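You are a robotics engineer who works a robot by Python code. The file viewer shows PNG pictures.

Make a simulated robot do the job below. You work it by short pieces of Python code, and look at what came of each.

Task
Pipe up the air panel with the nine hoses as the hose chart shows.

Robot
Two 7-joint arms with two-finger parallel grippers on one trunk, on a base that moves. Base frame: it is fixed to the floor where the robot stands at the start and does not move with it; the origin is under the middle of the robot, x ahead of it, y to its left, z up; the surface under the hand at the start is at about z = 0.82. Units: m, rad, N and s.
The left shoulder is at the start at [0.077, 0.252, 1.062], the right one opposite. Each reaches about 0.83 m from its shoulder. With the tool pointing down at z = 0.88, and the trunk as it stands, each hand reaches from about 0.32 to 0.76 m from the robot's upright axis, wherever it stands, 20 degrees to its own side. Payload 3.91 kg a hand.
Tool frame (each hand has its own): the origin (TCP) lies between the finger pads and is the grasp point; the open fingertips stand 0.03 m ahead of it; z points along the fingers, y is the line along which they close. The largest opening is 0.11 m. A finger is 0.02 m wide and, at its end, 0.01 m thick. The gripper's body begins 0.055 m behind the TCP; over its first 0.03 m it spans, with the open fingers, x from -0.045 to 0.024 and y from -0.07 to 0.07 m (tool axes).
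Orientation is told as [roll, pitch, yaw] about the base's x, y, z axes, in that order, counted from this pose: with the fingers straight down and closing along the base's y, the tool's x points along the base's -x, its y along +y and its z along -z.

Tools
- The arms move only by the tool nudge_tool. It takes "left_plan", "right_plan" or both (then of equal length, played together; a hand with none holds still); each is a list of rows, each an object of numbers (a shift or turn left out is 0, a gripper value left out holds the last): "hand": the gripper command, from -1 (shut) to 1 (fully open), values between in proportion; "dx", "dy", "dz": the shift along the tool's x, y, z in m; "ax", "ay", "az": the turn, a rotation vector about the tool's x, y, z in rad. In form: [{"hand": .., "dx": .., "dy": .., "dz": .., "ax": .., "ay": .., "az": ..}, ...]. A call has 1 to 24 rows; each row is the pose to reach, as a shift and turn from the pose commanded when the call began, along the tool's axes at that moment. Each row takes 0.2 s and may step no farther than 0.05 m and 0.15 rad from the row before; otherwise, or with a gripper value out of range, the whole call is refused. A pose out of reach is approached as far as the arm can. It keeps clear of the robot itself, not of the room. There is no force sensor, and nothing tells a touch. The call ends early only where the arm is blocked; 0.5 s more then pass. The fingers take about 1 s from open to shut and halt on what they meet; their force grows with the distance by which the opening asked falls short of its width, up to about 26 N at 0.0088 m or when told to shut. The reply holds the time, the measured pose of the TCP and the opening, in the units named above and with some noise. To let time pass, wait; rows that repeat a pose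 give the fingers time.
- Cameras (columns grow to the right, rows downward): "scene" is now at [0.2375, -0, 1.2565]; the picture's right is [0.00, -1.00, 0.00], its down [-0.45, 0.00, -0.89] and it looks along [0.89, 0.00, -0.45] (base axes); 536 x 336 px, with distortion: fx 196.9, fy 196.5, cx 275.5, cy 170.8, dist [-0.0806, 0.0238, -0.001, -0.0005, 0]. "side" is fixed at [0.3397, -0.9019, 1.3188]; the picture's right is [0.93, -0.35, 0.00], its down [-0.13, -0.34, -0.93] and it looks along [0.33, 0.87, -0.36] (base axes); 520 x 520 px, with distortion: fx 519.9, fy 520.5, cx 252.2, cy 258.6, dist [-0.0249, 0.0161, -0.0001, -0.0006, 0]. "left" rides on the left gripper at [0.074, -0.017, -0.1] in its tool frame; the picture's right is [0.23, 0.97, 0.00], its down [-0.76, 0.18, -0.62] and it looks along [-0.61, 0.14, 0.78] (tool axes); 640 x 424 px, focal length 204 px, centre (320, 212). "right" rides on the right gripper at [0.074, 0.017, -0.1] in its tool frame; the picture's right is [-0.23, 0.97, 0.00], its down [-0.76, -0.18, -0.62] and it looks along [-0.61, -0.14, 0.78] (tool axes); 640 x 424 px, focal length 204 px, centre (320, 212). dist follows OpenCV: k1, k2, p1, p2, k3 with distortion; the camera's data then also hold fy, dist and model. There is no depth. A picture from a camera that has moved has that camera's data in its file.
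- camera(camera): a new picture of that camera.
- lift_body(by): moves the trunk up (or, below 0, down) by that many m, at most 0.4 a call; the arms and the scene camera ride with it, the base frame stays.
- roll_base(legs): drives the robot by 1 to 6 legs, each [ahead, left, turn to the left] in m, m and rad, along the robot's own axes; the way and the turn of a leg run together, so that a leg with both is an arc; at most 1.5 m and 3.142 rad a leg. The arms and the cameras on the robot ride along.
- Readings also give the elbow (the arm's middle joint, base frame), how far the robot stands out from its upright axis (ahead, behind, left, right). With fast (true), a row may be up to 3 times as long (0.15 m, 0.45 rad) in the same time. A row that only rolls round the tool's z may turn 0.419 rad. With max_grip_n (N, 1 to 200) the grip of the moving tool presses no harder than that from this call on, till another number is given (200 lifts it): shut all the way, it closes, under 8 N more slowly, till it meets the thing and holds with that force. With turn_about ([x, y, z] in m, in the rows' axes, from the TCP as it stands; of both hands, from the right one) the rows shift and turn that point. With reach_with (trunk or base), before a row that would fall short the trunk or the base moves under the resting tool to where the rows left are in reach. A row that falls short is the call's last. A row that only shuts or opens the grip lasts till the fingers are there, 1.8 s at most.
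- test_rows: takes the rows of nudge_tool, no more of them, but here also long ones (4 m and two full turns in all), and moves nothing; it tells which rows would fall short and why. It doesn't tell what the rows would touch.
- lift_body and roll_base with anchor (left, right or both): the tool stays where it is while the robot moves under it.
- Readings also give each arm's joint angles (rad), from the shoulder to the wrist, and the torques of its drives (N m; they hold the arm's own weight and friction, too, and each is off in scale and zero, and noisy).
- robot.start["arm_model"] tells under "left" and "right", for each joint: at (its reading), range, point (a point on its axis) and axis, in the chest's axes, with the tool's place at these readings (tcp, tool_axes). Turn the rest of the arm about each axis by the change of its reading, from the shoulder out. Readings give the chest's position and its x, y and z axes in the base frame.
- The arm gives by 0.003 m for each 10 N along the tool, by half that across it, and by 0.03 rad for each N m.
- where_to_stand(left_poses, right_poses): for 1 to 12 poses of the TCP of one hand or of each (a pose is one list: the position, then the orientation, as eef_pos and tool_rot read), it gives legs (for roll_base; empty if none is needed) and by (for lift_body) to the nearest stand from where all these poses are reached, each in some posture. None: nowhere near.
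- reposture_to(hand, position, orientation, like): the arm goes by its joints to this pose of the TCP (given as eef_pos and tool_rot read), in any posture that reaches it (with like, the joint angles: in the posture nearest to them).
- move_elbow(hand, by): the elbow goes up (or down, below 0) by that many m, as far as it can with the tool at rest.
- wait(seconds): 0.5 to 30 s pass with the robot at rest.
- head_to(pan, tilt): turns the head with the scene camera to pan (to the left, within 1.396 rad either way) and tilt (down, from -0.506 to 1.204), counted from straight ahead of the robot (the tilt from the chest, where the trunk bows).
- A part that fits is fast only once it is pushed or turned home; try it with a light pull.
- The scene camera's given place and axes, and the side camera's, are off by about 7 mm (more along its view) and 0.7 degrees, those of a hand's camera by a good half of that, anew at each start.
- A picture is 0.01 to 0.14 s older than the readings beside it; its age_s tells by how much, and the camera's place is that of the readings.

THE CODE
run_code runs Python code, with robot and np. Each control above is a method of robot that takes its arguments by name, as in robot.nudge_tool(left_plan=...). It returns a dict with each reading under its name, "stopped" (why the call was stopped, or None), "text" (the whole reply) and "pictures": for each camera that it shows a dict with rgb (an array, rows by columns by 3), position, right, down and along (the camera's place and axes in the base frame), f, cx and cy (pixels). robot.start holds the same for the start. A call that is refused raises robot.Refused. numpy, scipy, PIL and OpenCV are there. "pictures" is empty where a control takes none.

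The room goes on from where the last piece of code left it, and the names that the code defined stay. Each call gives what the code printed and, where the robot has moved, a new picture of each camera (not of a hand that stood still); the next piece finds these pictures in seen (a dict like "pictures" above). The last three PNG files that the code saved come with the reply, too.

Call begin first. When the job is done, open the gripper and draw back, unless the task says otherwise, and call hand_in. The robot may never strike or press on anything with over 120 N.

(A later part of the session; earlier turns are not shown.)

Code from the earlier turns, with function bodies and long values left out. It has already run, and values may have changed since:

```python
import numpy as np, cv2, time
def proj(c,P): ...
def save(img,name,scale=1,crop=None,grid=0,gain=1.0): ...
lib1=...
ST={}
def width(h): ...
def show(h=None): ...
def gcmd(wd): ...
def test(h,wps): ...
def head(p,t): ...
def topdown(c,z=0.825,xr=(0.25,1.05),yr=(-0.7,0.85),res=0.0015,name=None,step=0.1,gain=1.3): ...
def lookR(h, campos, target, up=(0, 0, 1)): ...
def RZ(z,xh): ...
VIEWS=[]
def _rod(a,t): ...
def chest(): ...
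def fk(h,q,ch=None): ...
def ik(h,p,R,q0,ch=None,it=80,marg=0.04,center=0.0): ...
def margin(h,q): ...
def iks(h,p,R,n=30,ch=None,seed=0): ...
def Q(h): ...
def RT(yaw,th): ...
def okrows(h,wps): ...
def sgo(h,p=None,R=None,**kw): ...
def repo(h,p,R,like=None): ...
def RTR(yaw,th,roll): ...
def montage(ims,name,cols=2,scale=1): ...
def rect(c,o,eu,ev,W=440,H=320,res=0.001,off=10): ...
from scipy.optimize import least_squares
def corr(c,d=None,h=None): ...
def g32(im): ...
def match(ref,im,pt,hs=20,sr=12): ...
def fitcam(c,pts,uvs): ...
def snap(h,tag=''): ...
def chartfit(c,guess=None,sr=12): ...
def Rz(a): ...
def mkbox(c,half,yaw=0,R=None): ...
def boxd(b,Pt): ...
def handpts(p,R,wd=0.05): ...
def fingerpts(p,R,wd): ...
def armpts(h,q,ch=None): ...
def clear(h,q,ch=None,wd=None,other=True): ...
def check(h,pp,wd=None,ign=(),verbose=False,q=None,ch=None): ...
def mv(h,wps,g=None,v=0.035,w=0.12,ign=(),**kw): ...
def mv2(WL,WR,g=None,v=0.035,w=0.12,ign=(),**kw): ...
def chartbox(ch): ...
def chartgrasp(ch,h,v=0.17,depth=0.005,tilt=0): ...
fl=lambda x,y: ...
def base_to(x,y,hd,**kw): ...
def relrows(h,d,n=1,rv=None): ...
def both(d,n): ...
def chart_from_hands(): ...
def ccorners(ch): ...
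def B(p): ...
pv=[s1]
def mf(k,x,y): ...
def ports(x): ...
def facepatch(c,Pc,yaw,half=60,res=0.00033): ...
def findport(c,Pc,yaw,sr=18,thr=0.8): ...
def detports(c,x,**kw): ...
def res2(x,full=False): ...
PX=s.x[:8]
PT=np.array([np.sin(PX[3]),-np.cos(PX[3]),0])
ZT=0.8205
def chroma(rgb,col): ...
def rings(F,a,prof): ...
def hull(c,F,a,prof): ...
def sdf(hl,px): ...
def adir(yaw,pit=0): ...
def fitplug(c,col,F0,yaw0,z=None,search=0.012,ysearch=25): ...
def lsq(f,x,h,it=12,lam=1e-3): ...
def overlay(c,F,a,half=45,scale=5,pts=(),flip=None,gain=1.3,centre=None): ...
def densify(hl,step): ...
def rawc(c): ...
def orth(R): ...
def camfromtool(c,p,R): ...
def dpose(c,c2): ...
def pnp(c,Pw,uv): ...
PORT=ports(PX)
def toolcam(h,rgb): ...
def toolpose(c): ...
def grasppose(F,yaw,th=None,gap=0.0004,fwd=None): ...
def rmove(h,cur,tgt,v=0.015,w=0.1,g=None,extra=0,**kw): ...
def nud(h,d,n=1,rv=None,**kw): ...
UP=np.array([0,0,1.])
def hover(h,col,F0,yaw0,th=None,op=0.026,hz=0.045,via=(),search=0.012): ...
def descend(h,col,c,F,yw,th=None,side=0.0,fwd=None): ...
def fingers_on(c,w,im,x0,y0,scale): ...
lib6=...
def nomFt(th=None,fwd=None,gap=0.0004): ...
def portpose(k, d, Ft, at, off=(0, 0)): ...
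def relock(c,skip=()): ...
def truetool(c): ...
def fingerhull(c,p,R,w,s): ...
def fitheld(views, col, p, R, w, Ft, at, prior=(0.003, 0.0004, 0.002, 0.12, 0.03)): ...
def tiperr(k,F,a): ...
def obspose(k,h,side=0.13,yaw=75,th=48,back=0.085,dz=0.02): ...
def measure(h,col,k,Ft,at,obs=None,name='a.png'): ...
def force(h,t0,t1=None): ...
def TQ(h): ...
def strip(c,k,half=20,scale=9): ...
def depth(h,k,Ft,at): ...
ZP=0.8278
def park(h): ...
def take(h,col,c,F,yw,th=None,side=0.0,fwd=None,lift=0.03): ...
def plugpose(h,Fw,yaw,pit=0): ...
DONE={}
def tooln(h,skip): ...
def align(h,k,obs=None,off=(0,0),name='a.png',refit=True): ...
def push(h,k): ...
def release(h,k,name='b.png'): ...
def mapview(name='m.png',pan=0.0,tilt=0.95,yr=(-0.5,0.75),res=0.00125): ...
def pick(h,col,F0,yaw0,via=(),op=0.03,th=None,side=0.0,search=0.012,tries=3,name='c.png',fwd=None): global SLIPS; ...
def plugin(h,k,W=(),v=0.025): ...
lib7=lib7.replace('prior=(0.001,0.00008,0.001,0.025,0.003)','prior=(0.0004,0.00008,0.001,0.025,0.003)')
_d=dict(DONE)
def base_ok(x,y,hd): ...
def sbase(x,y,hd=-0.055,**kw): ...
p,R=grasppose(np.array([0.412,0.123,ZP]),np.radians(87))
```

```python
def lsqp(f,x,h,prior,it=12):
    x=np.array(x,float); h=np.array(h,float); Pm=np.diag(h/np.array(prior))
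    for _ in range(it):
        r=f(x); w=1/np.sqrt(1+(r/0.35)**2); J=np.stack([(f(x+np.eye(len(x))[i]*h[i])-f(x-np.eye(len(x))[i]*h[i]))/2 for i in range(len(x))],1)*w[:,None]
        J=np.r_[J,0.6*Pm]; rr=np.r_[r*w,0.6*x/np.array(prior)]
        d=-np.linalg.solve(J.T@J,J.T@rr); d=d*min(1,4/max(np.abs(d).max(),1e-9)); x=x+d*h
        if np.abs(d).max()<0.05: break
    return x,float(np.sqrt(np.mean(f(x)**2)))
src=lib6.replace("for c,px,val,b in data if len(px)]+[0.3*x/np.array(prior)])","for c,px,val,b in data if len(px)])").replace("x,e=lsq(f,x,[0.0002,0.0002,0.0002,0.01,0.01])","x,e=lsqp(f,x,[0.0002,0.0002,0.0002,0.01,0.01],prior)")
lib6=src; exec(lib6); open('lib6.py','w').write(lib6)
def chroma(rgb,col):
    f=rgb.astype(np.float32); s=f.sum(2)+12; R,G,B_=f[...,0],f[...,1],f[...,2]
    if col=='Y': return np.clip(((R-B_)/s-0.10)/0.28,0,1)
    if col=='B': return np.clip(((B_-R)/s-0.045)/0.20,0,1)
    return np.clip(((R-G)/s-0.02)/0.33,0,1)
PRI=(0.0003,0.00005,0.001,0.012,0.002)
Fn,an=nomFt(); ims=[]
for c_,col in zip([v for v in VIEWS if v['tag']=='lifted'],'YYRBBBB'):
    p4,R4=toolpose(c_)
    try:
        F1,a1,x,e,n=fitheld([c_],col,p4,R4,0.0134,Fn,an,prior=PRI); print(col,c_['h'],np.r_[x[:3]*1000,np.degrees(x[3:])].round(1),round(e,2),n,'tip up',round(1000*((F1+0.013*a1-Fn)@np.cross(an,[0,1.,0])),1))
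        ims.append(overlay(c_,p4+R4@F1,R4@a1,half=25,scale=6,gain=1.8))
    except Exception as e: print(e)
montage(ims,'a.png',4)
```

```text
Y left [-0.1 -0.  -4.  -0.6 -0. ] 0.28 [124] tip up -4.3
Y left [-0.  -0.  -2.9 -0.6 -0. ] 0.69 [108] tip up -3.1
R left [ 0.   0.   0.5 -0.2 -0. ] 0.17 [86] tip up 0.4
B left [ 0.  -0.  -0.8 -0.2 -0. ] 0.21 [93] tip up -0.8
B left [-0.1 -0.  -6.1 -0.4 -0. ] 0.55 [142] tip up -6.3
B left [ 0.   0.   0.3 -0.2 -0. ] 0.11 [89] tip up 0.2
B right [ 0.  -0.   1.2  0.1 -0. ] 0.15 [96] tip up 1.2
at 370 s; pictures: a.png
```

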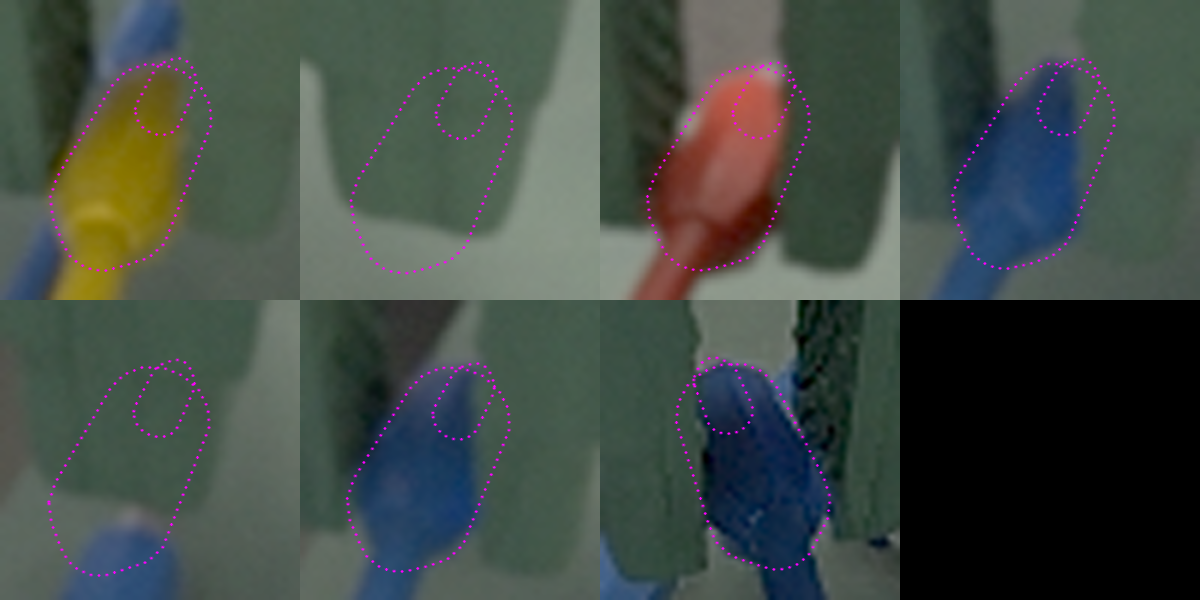

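```python
lib7=lib7.replace('prior=(0.0004,0.00008,0.001,0.025,0.003)','prior=PRI'); _d=dict(DONE); exec(lib7); DONE.update(_d); open('lib7.py','w').write(lib7)
mv('right',(np.array([0.60,0.1,1.0]),RT(30,30)))
sbase(0.075,0.20)
p,R=grasppose(np.array([0.443,-0.138,ZP]),np.radians(193))
via=[(np.array([0.54,-0.05,0.98]),RT(90,25)),(np.array([0.50,-0.12,0.94]),RT(150,25))]
print(test('right',via+[(p+0.045*UP,R),(p,R)]))
pick('right','B',[0.443,-0.138],193,via=via,op=0.03)
mv('right',[plugpose('right',[0.42,-0.09,0.865],150),plugpose('right',[0.45,0.02,0.88],100),plugpose('right',[0.54,0.15,0.89],55),plugpose('right',[0.63,0.24,0.895],20)],v=0.02,w=0.1); print(width('right'))
```

```text
base [0.0765, 0.2039, -0.053] None head pan, tilt: [0.0, 0.949]
every row is in reach
plug [ 0.4404 -0.1372  0.8278] 193.0 err 0.16 q [ 2.267  0.962 -1.758  1.874  1.941 -1.895 -2.482]
plug [ 0.4419 -0.1371  0.8278] 193.0 err 0.15
at [-0.002  -0.0007  0.0004] [-0.0031  0.0006 -0.0001] dtorque [-0.29 -0.41 -0.26 -0.48 -0.01 -0.03 -0.03]
width 0.0134 0.0125
by the table [-2.5  0.7]
own fit [-0.4  0.  -0.6 -0.3 -0. ] 0.1 [85]
0.0126
at 393 s; pictures: scene, right, left, side, c.png
```

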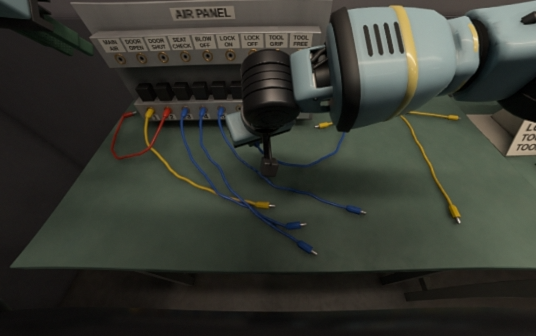

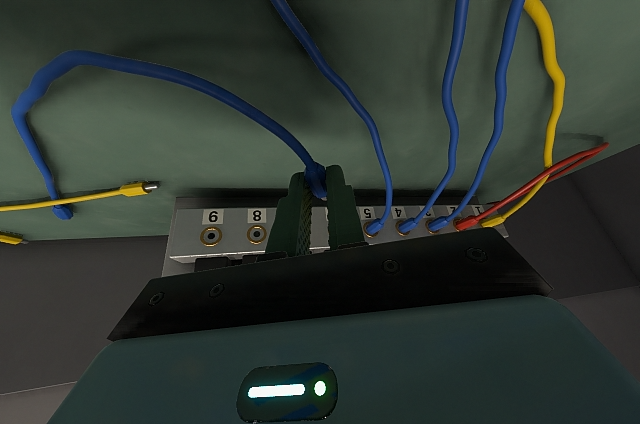

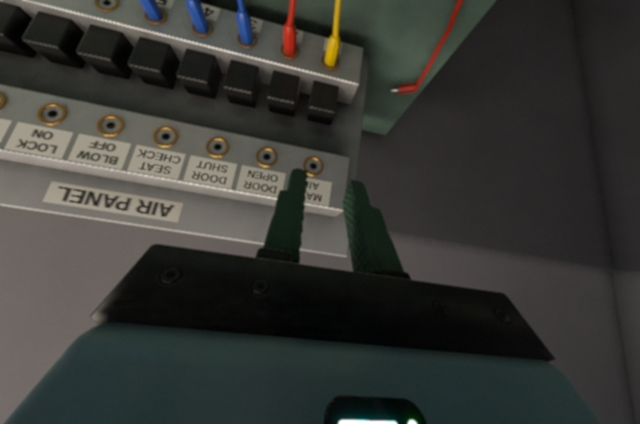

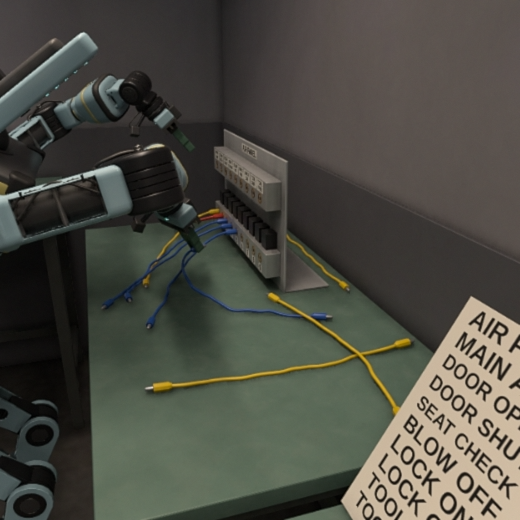

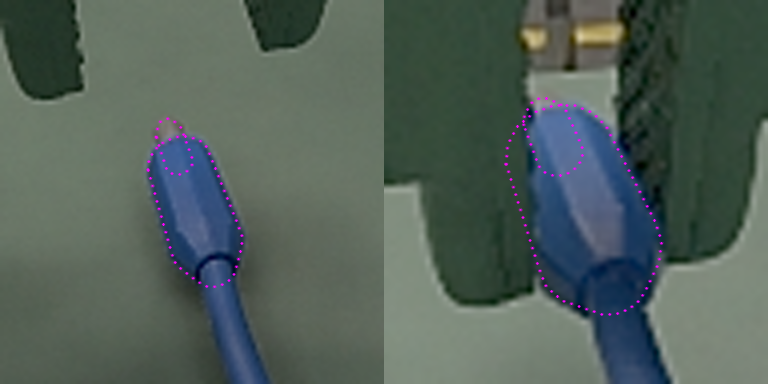

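```python
plugin('right',5)
```

```text
own fit [-0.1  0.  -1.3 -0.1  0. ] 0.15 [88]
tip mm (in,right,up) [-11.    1.1   0.8] lock 2
tip mm (in,right,up) [-3.  -0.2 -0.8] lock 3
tip mm (in,right,up) [-2.7  0.5 -0.2]
HOME ['0.0:-2.7/0N', '3.0:0.3/1N', '6.0:2.1/2N', '9.0:3.9/5N', '12.0:7.1/6N', '15.0:8.1/8N', '18.0:9.6/13N', '21.0:13.1/11N', '24.0:13.4/15N', '27.0:13.5/21N', '17.2:13.5/3N', '15.7:13.2/-1N', '14.2:13.3/-5N'] side [ 0.2 -0.2] w 0.0125
at 406 s; pictures: scene, right, side, a.png, b.png
```

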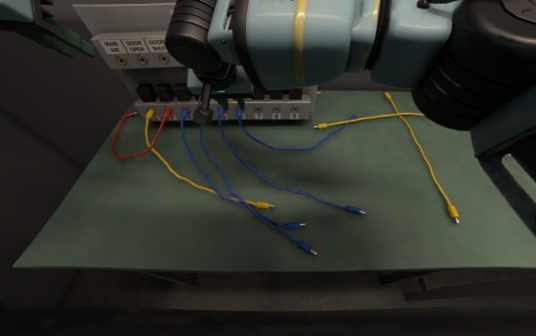

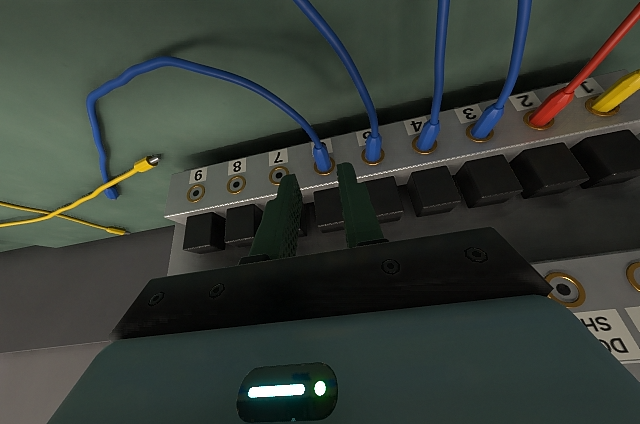

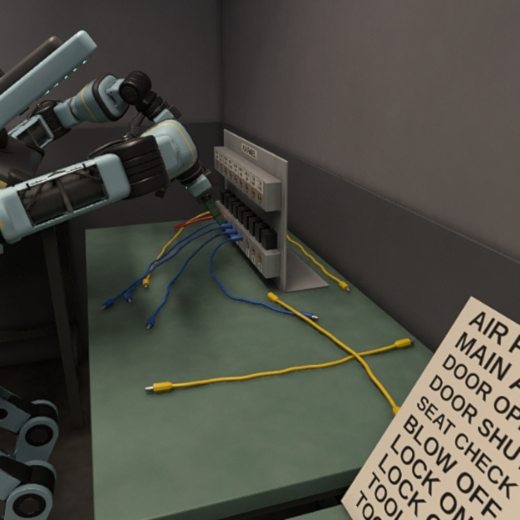

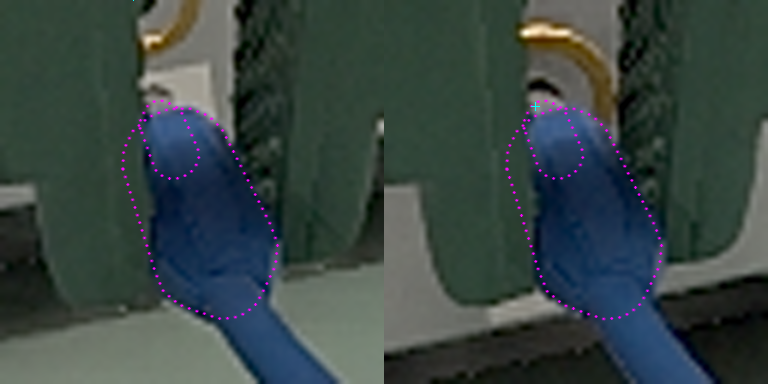

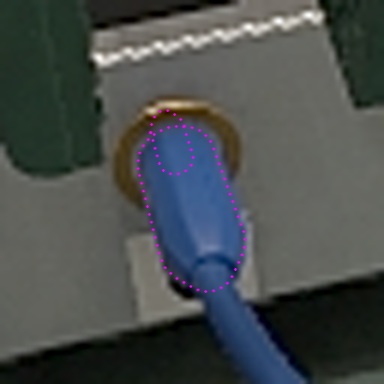

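```python
mv('right',(np.array([0.62,0.1,1.0]),RT(40,30)))
mv('left',(B([0.50,0.37,1.10]),RT(-5,40)))
sbase(0.115,0.15)
s=mapview(res=0.00125)
p,R=grasppose(np.array([0.736,0.05,ZP]),np.radians(105))
via=[(np.array([0.66,0.02,0.97]),RT(85,30))]
print(test('right',via+[(p+0.045*UP,R),(p,R)]))
c,F,yw=hover('right','Y',[0.736,0.05],105,via=via,op=0.03); save(overlay(c,F,adir(yw),half=60,scale=3),'c.png')
```

```text
base [0.1141, 0.1507, -0.059] None head pan, tilt: [0.0, 0.949]
every row is in reach
plug [0.7328 0.0531 0.8278] 98.9 err 0.1 q [ 2.044  0.349 -1.433  0.974  1.951 -1.463 -1.286]
at 414 s; pictures: scene, right, left, side, m.png, c.png
```

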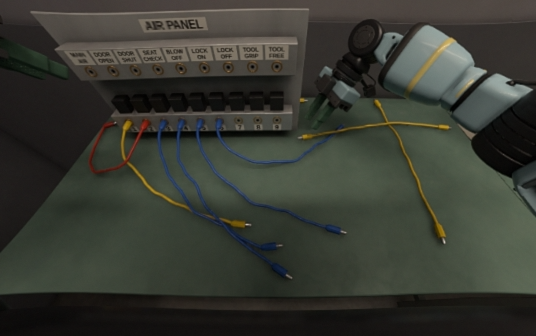

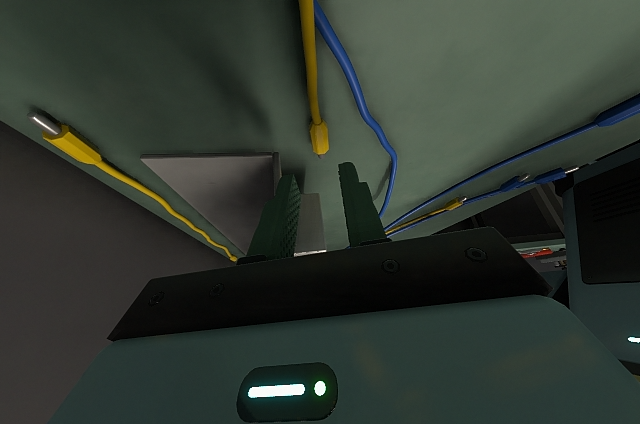

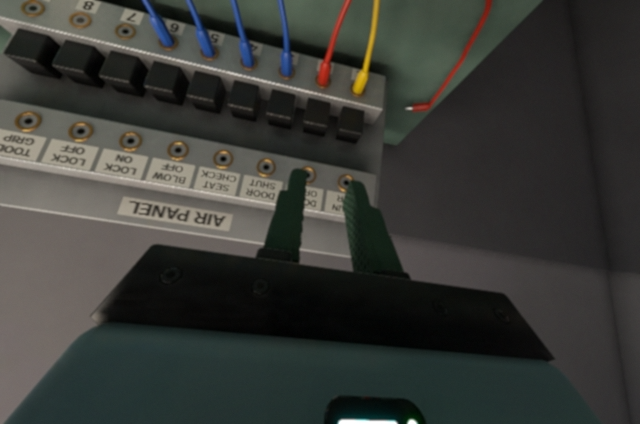

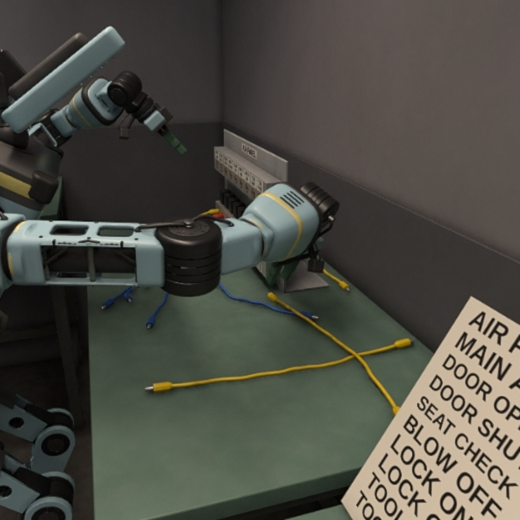

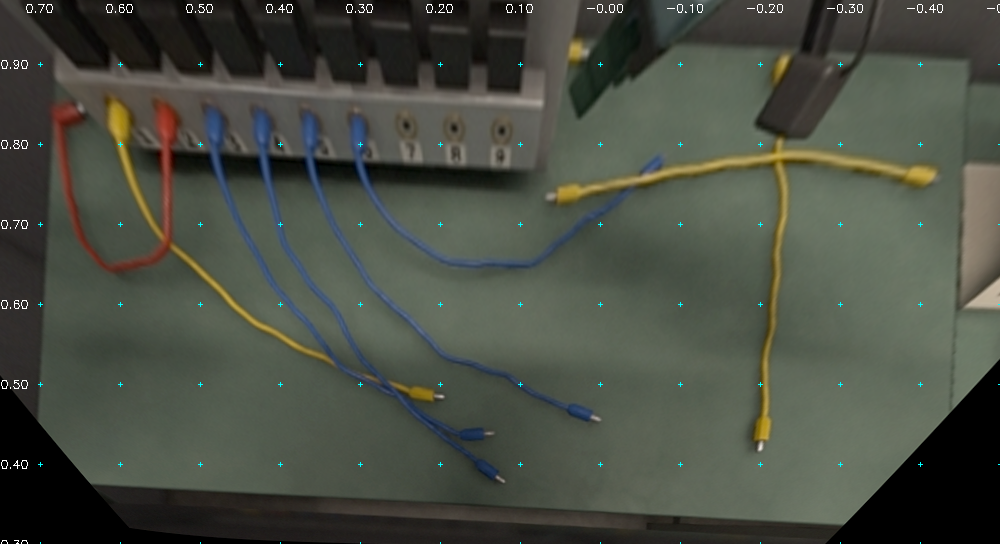

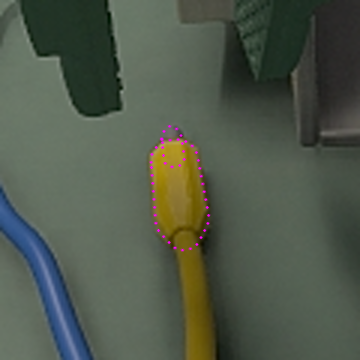

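```python
pick('right','Y',F,np.degrees(yw),op=0.03)
plugin('right',6,[plugpose('right',[0.66,0.07,0.88],115),plugpose('right',[0.57,0.16,0.89],90),plugpose('right',[0.60,0.235,0.90],35)])
```

```text
plug [0.7334 0.0546 0.8278] 98.0 err 0.12 q [ 2.039  0.398 -1.438  1.103  1.922 -1.388 -1.122]
plug [0.733  0.0527 0.8278] 97.9 err 0.12
at [ 0.0011 -0.0003  0.0004] [ 0.0008  0.002  -0.0003] dtorque [ 0.24 -0.06 -0.18  0.02 -0.02  0.01  0.  ]
width 0.0124 0.0124
by the table [ 0.7 -1.6]
own fit [-0.1 -0.1 -0.1 -0.7 -0. ] 0.09 [86]
TOO NEAR right {'hand-blocks': 0.006}
Traceback (most recent call last):
  File "code68", line 3, in <module>
    plugin('right',6,[plugpose('right',[0.66,0.07,0.88],115),plugpose('right',[0.57,0.16,0.89],90),plugpose('right',[0.60,0.235,0.90],35)])
    ~~~~~~^^^^^^^^^^^^^^^^^^^^^^^^^^^^^^^^^^^^^^^^^^^^^^^^^^^^^^^^^^^^^^^^^^^^^^^^^^^^^^^^^^^^^^^^^^^^^^^^^^^^^^^^^^^^^^^^^^^^^^^^^^^^^^^^^
  File "code60", line 19, in plugin
    mv(h,list(W)+[portpose(k,0.055,*HELD[h][1:3])],v=v,w=0.1)
    ~~^^^^^^^^^^^^^^^^^^^^^^^^^^^^^^^^^^^^^^^^^^^^^^^^^^^^^^^
RuntimeError: move not made
at 419 s; pictures: scene, right, side, c.png
```

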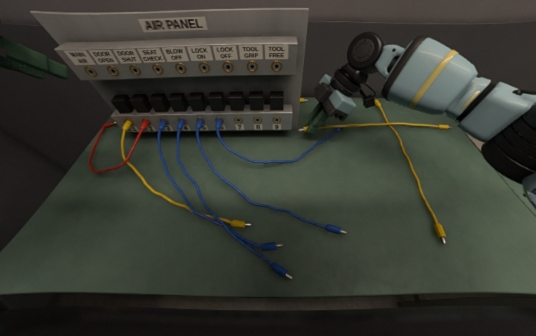

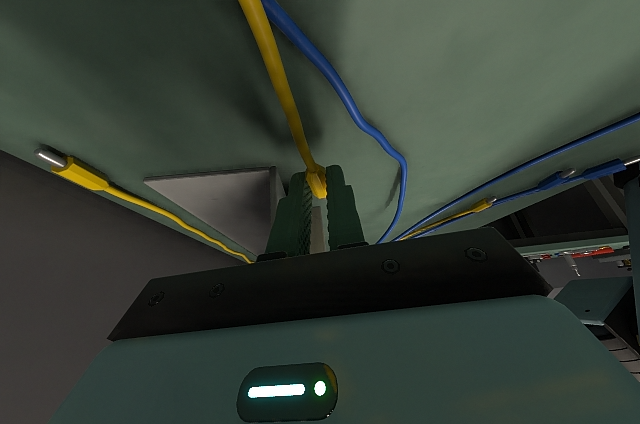

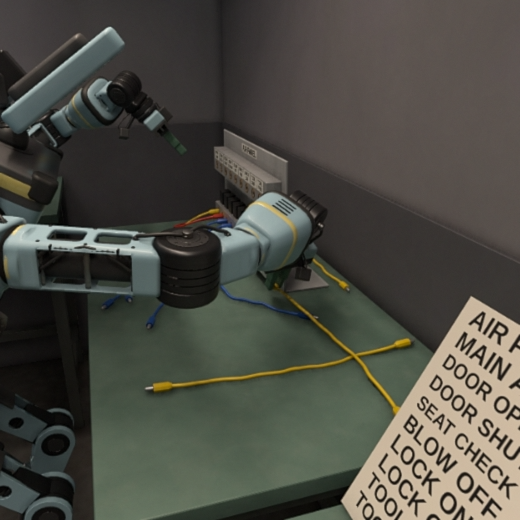

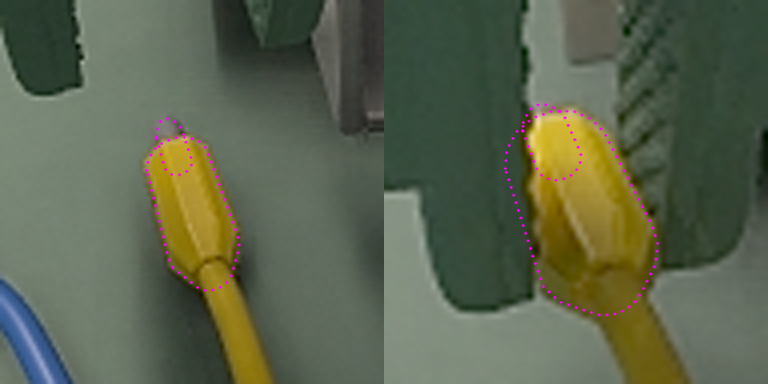

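```python
plugin('right',6,[plugpose('right',[0.65,0.05,0.875],105),plugpose('right',[0.57,0.15,0.89],90),plugpose('right',[0.60,0.235,0.90],35)])
```

```text
own fit [-0.  -0.  -0.6 -0.1  0. ] 0.08 [93]
tip mm (in,right,up) [-11.1   0.7  -0.5] lock 1
tip mm (in,right,up) [-4.3 -1.5 -0. ] lock 2
tip mm (in,right,up) [-4.3 -0.4  0.5]
HOME ['0.0:-4.3/0N', '3.0:-0.2/1N', '6.0:1.6/1N', '9.0:2.9/2N', '12.0:5.6/4N', '15.0:6.5/5N', '18.0:8.3/9N', '21.0:8.9/13N', '24.0:13.6/11N', '27.0:14.1/18N', '19.3:14.3/4N', '17.8:13.7/-1N', '16.3:13.7/-4N'] side [0.1 0. ] w 0.0124
at 437 s; pictures: scene, right, side, a.png, b.png
```

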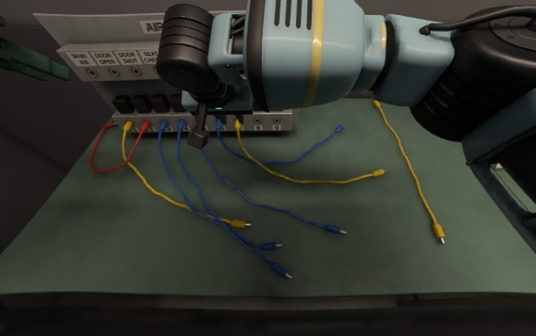

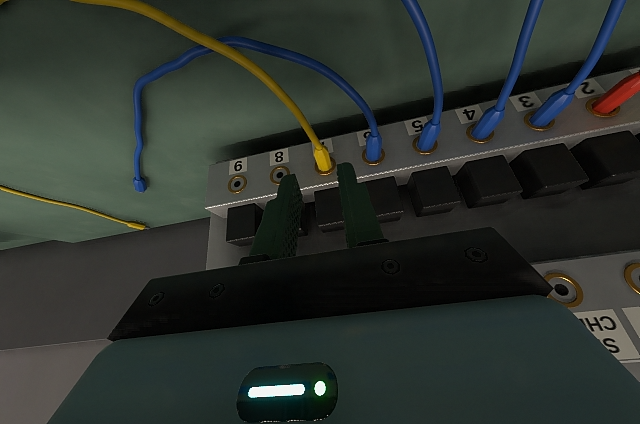

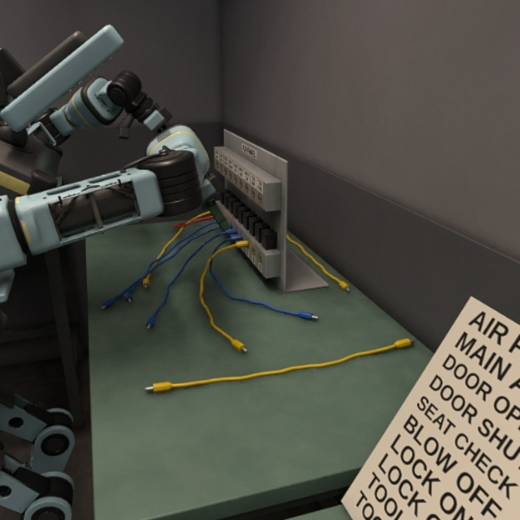

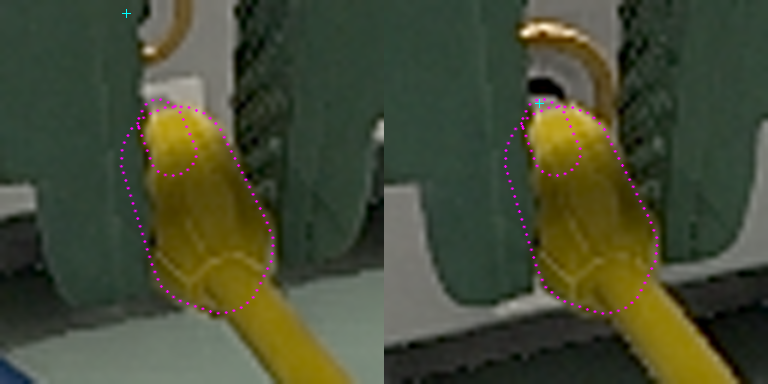

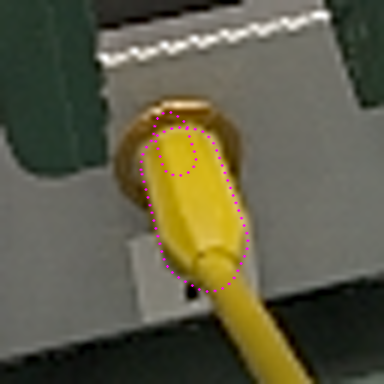

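```python
LAB=np.r_[PORT[:9]-0.0215*UP,PORT[9:]+0.024*UP]
pvl=[]
_d=dict(DONE)
for c_ in pv[1:5]+[v for v in pv[5:]]:
    cc=corr(rawc(c_)); cc['raw']=c_['raw']; pvl.append(relock(cc))
def labpatch(c,k,half):
    im,t=facepatch(c,LAB[k],PX[3],half=half,res=0.0004); return cv2.GaussianBlur(im[...,1].astype(np.float32),(0,0),1.5)
def infing(c,Pw,w=0.11):
    p,R=truetool(c); u=np.atleast_2d(proj(c,Pw)); return min(sdf(fingerhull(c,p,R,w,s),u).min() for s in(-1,1))<2 or u[:,1].max()>232 or u.min()<2 or u[:,0].max()>637
TPL={}; ims=[]
for k in range(18):
    best=None
    for c_ in pvl:
        cor=np.array([LAB[k]+a*PT+b*UP for a in(-.013,0,.013) for b in(-.012,0,.012)])
        if infing(c_,cor): continue
        u=proj(c_,cor); area=cv2.contourArea(cv2.convexHull(u.astype(np.float32)))*(1 if c_['h']=='right' else 0.45)
        if best is None or area>best[0]: best=(area,c_)
    if best: TPL[k]=labpatch(best[1],k,27); ims.append(np.repeat(TPL[k][...,None],3,2).astype(np.uint8))
print(list(TPL)); montage(ims,'a.png',9,2)
def detlabs(c,sr=10,thr=0.88):
    o={}
    for k,T in TPL.items():
        u=proj(c,LAB[k])
        if not(12<u[0]<628 and 12<u[1]<330) or (LAB[k]-c['position'])@c['along']<0.03: continue
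        M=cv2.matchTemplate(labpatch(c,k,27+sr),T,cv2.TM_CCOEFF_NORMED); j,i=np.unravel_index(M.argmax(),M.shape)
        if M.max()<thr or i in(0,2*sr) or j in(0,2*sr): continue
        dx=(M[j,i-1]-M[j,i+1])/(2*(M[j,i-1]-2*M[j,i]+M[j,i+1])); dy=(M[j-1,i]-M[j+1,i])/(2*(M[j-1,i]-2*M[j,i]+M[j+1,i]))
        o[k]=proj(c,LAB[k]+(i-sr+dx)*.0004*PT-(j-sr+dy)*.0004*UP)
    return o
def relock(c,skip=()):
    cur=c
    for it in range(2):
        d={k:u for k,u in detports(cur,PX,sr=12,thr=0.85).items() if k not in skip}; l=detlabs(cur)
        if len(d)+len(l)==0: print('no landmarks seen'); return c
        Pw=np.array([PORT[k] for k in d]+[LAB[k] for k in l]); uv=np.array(list(d.values())+list(l.values())); sg=np.array([0.12]*len(d)+[0.2]*len(l))[:,None]
        f=lambda x:np.r_[((proj(corr(c,x),Pw)-uv)/sg).ravel(),x[:3]/0.0008,x[3:]/0.003]
        s=least_squares(f,np.zeros(6),x_scale=0.001,loss='cauchy',f_scale=2.0); cur=corr(c,s.x)
    cur['lock']=((len(d),len(l)),s.x,float(np.median(np.abs(s.fun[:-6])))); return cur
for v in VIEWS[-12:]: print(relock(v,skip=tuple(DONE)).get('lock'))
```

```text
[0, 1, 2, 3, 4, 5, 6, 7, 8, 9, 12, 15]
((2, 3), array([-0.0001, -0.0006, -0.0009,  0.0015, -0.0015, -0.0015]), 0.1367734302872492)
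((2, 3), array([ 0.    ,  0.0006, -0.0017, -0.0007,  0.0001, -0.0018]), 0.1596704834291529)
((2, 3), array([ 0.0002, -0.0002, -0.001 ,  0.0011,  0.0005, -0.0024]), 0.1775707836993945)
((2, 3), array([ 0.0001,  0.0005, -0.003 , -0.0008, -0.0013, -0.0016]), 0.28575924520055196)
((2, 3), array([-0.0001,  0.0004, -0.0002, -0.0006, -0.0007,  0.    ]), 0.18535526260222923)
((2, 3), array([-0.    , -0.0009,  0.0004,  0.0014, -0.0012, -0.0011]), 0.15660463328958468)
((2, 3), array([-0.0005, -0.0006, -0.0015,  0.0018, -0.0013, -0.0033]), 0.1243460445667921)
((2, 3), array([-0.    ,  0.0008, -0.0011, -0.0007, -0.0003, -0.0007]), 0.15582678596821609)
((2, 3), array([ 0.0006,  0.0007, -0.0017,  0.    ,  0.0008, -0.0032]), 0.4229432346692856)
((2, 3), array([ 0.    ,  0.001 , -0.0003, -0.0008, -0.0013, -0.0019]), 0.36008436563944224)
((2, 3), array([ 0.    , -0.0005,  0.0002,  0.0016,  0.0006, -0.0025]), 0.24794021693044976)
((1, 4), array([-0.0007, -0.0002, -0.0007,  0.0015, -0.0001, -0.0031]), 0.14602404688541054)
at 437 s; pictures: a.png
```

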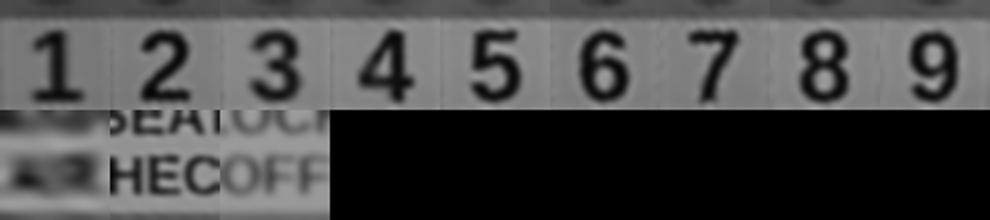

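```python
for k in (9,12,15): TPL.pop(k)
mv('right',(np.array([0.63,0.0,1.0]),RT(10,30)))
sbase(0.125,0.06)
p,R=grasppose(np.array([0.905,-0.228,ZP]),np.radians(-2))
print(test('right',[(np.array([0.75,-0.2,0.96]),RT(0,30)),(p+0.045*UP,R),(p,R),(np.array([0.75,-0.1,0.93]),RT(30,30)),(np.array([0.62,0.12,0.93]),RT(30,30)),portpose(7,-0.012,*nomFt())]))
c,F,yw=hover('right','Y',[0.905,-0.228],-2,via=[(np.array([0.75,-0.2,0.96]),RT(0,30))],op=0.03,search=0.015); save(overlay(c,F,adir(yw),half=60,scale=3),'c.png')
```

```text
OFF right [-0.0029 -0.0022  0.0056] 0.004372204592791762
clock: 438.6
left_eef_pos: [0.6355, 0.4957, 1.0997]
left_tool_rot: [0.003, -0.7, -0.089]
left_gripper_width: 0.0285
left_joint angles: [2.625, 1.342, -1.574, 2.11, 1.449, -1.419, 0.752]
left_joint torques: [9.14, -4.08, 7.84, -2.86, -0.31, 0.34, 0.13]
left_elbow: [0.3137, 0.7081, 1.1286]
right_eef_pos: [0.6329, 0.0022, 0.9944]
right_tool_rot: [0.005, -0.523, 0.172]
right_gripper_width: 0.0276
righ
Traceback (most recent call last):
  File "code71", line 3, in <module>
    mv('right',(np.array([0.63,0.0,1.0]),RT(10,30)))
    ~~^^^^^^^^^^^^^^^^^^^^^^^^^^^^^^^^^^^^^^^^^^^^^^
RuntimeError: move fell short
at 439 s; pictures: scene, right, side
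```

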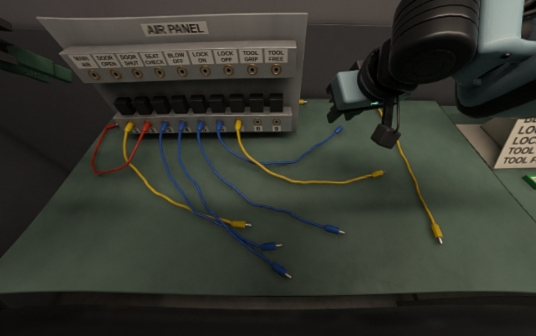

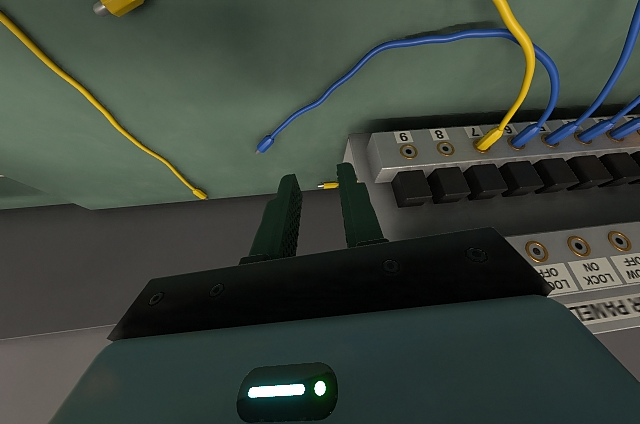

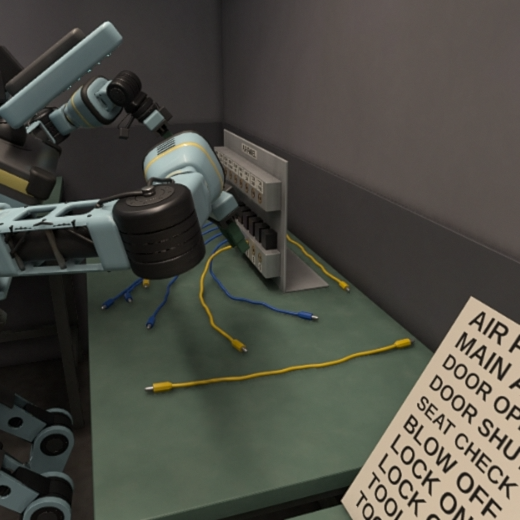

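```python
lib1=lib1.replace('if e>0.006 or','if e>0.010 or'); _s=dict(ST); exec(lib1); ST.update(_s); open('lib1.py','w').write(lib1)
sbase(0.125,0.06)
p,R=grasppose(np.array([0.905,-0.228,ZP]),np.radians(-2))
print(test('right',[(np.array([0.75,-0.2,0.96]),RT(0,30)),(p+0.045*UP,R),(p,R),(np.array([0.75,-0.1,0.93]),RT(30,30)),(np.array([0.62,0.12,0.93]),RT(30,30)),portpose(7,-0.012,*nomFt())]))
c,F,yw=hover('right','Y',[0.905,-0.228],-2,via=[(np.array([0.75,-0.2,0.96]),RT(0,30))],op=0.03,search=0.015); save(overlay(c,F,adir(yw),half=60,scale=3),'c.png')
```

```text
base [0.1299, 0.0613, -0.055] None head pan, tilt: [0.0, 0.949]
every row is in reach
plug [ 0.894  -0.2262  0.8278] 3.2 err 0.2 q [ 2.086  0.449 -1.539  0.955  1.279 -1.108  0.545]
at 443 s; pictures: scene, right, left, side, c.png
```

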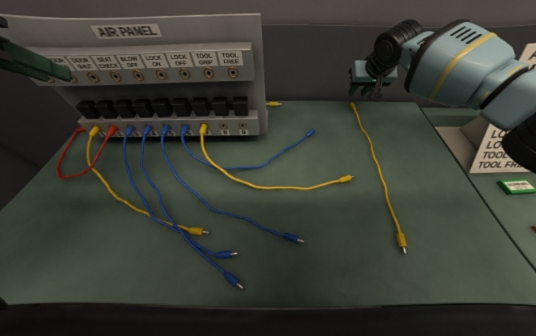

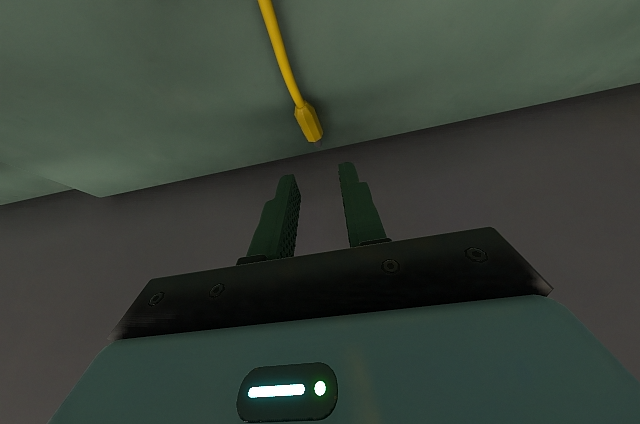

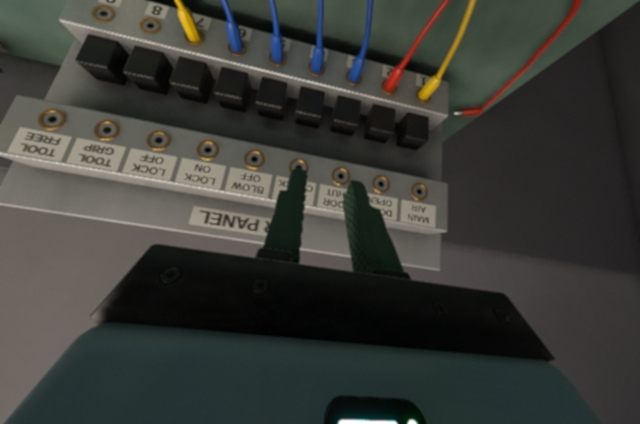

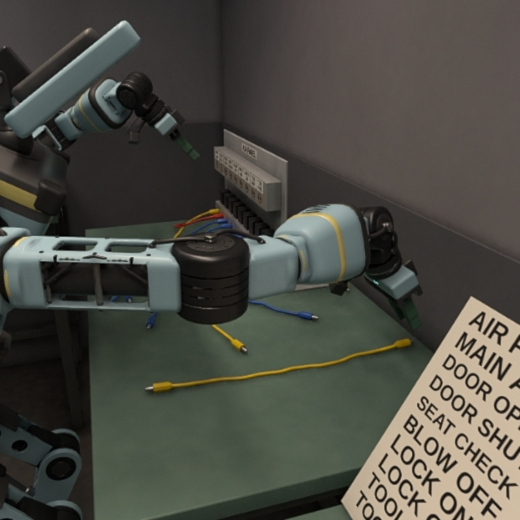

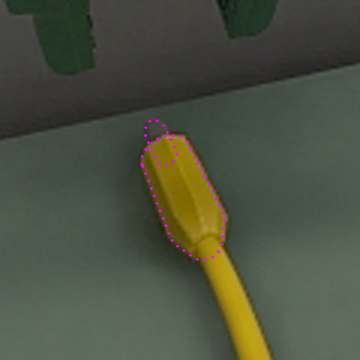

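```python
pick('right','Y',F,np.degrees(yw),op=0.03)
plugin('right',7,[plugpose('right',[0.85,-0.21,0.98],5),plugpose('right',[0.76,-0.06,1.03],25),plugpose('right',[0.66,0.08,1.0],35),plugpose('right',[0.66,0.17,0.93],15)])
```

```text
plug [ 0.8956 -0.2262  0.8278] 3.0 err 0.19 q [ 2.075  0.49  -1.525  1.009  1.3   -1.094  0.456]
plug [ 0.8938 -0.2256  0.8278] 3.1 err 0.27
at [ 0.0006  0.0016 -0.0006] [-0.0001  0.0021 -0.0005] dtorque [-0.44  0.09 -0.53  0.43 -0.03 -0.02  0.09]
width 0.0132 0.0132
by the table [-0.7  0.6]
own fit [ 0.2  0.   0.1 -1.2  0.1] 0.13 [93]
own fit [ 0.  -0.   0.1 -0.2  0. ] 0.12 [100]
tip mm (in,right,up) [-10.1  -0.2   0.3] lock (0, 2)
tip mm (in,right,up) [-3.9 -1.2  0.1] lock (1, 2)
tip mm (in,right,up) [-3.9  0.2  0.7]
HOME ['0.0:-3.9/0N', '3.0:-0.7/1N', '6.0:1.4/2N', '9.0:2.7/5N', '12.0:5.4/5N', '15.0:7.0/8N', '18.0:7.8/11N', '21.0:11.4/10N', '24.0:12.3/15N', '27.0:12.3/20N', '17.1:12.6/3N', '15.6:12.6/-0N', '14.1:12.5/-2N', '12.6:12.4/-6N'] side [-0.   0.7] w 0.0132
at 467 s; pictures: scene, right, side, c.png, a.png, b.png
```

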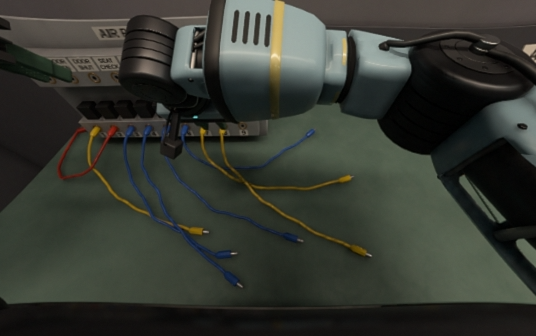

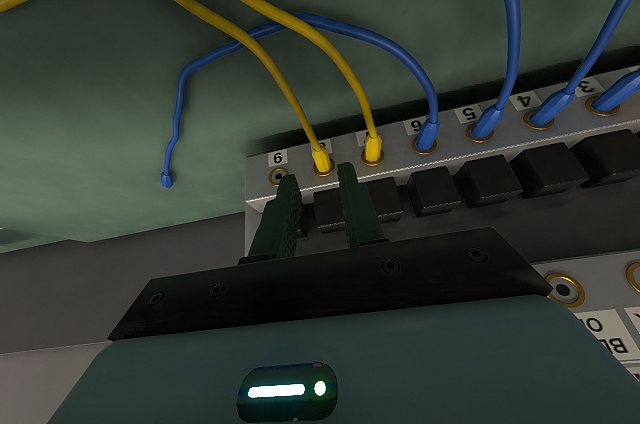

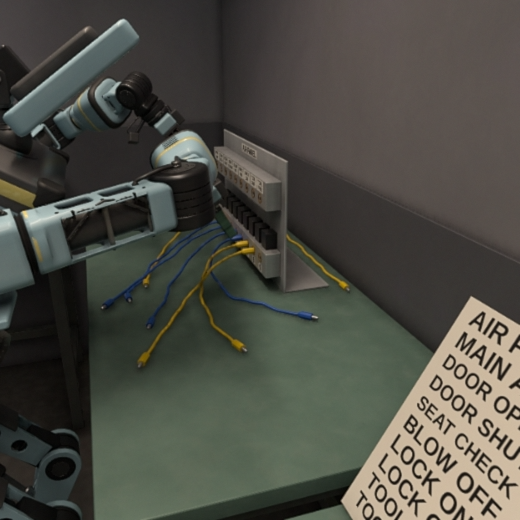

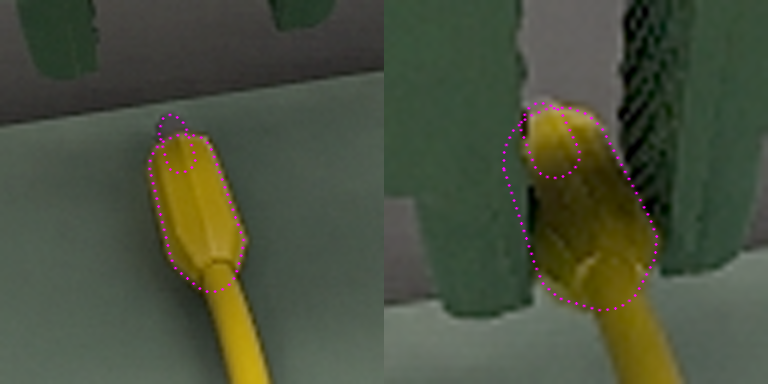

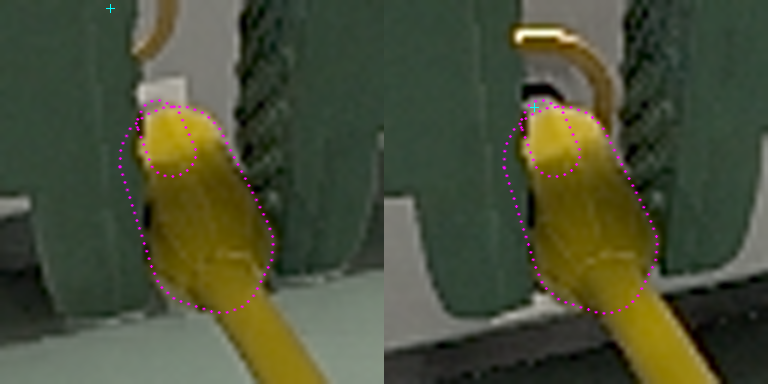

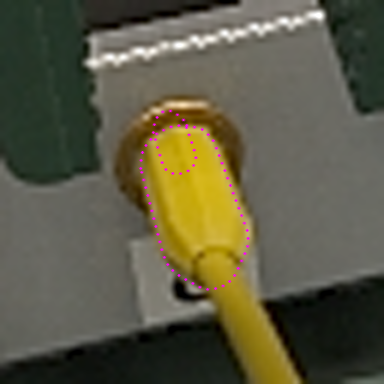

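```python
mv('right',(np.array([0.64,0.02,0.99]),RT(20,30)))
sbase(0.135,0.15)
mv('right',[(np.array([0.70,-0.05,0.96]),RT(25,35)),(np.array([0.84,-0.03,0.91]),RT(35,38))],g=gcmd(0.04))
c=snap('right'); F,yw,e=fitplug(c,'Y',[0.915,0.025],np.radians(-93),search=0.02); print(F,np.degrees(yw),e); show('right')
topdown(c,z=0.822,xr=(0.74,1.0),yr=(-0.1,0.3),res=0.0004,step=0.02,name='a.png',gain=1.8)
F4,yw4=F,yw
for yaw,th in((85,15),(70,25),(60,35),(50,40),(50,45)):
    a=adir(np.radians(yaw)); t=np.radians(th); C=F-0.012*adir(yw); p=C-(0.03*np.sin(t)-0.01*np.cos(t)+0.005)*a; p[2]=ZT+0.0005+0.01*np.sin(t)+0.03*np.cos(t)
    print(yaw,th,test('right',[(p+0.03*UP,RT(yaw,th)),(p,RT(yaw,th))])[:330]); check('right',[(p,RT(yaw,th))],wd=0.04,verbose=True,ign=('fing-table',))
```

```text
base [0.1311, 0.1527, -0.059] None head pan, tilt: [0.0, 0.949]
[0.9122 0.0266 0.8278] -94.44223384484333 0.18400871379758618
right [0.8412, -0.0314, 0.9112] [-0.001, -0.66, 0.61] w 0.0405 q [2.04, 0.527, -1.466, 1.255, 1.445, -0.949, 0.063] elbow [0.4874, -0.263, 1.0518]
85 15 right hand would fall short: row 1, 2 (row 1: the arm is stretched; short by 0.048 m and 0.436 rad; no clear posture reaches the last pose from here; it does with the base 0.2 m ahead and 0.0 to the left; with reach_with the robot looks for a place from which the rows are in reach)
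right ik False margin 0.0 [ 2.05 -0.17 -1.49  0.03  1.75 -1.45 -1.36] {'fing-table': -0.003, 'arm-panel': 0.047, 'hand-panel': 0.017, 'fing-panel': 0.03, 'arm-blocks': 0.056, 'hand-blocks': 0.024, 'fing-blocks': 0.049}
70 25 right hand would fall short: row 1, 2 (row 1: the arm is stretched; short by 0.034 m and 0.227 rad; no clear posture reaches the last pose from here; it does with the base 0.1 m ahead and 0.0 to the left; with reach_with the robot looks for a place from which the rows are in reach)
right ik False margin 0.0 [ 2.03 -0.13 -1.41  0.03  1.81 -1.31 -1.19] {'fing-table': -0.007, 'hand-panel': 0.007, 'fing-panel': 0.044, 'hand-blocks': 0.019, 'fing-blocks': 0.057, 'hand-wall': 0.057}
TOO NEAR right {'hand-panel': 0.007}
60 35 right hand would fall short: row 1, 2 (row 1: the arm is stretched; short by 0.016 m and 0.07 rad; the last pose is in reach with the trunk moved by -0.1 m; with reach_with the robot looks for a place from which the rows are in reach)
right ik False margin 0.0 [ 2.   -0.1  -1.31  0.03  1.85 -1.16 -1.12] {'hand-table': 0.045, 'fing-table': -0.006, 'hand-panel': 0.031, 'hand-blocks': 0.042, 'hand-wall': 0.037}
50 40 every row is in reach
right ik True margin 0.42 [ 1.95  0.09 -1.33  0.45  1.75 -0.95 -0.75] {'hand-table': 0.039, 'fing-table': 0.001, 'hand-panel': 0.046, 'hand-blocks': 0.058, 'hand-wall': 0.026, 'fing-wall': 0.043}
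50 45 every row is in reach
right ik True margin 0.57 [ 1.91  0.18 -1.31  0.61  1.75 -0.87 -0.72] {'hand-table': 0.027, 'fing-table': 0.001, 'hand-panel': 0.046, 'hand-blocks': 0.058, 'hand-wall': 0.031, 'fing-wall': 0.044}
at 472 s; pictures: scene, right, left, side, a.png
```

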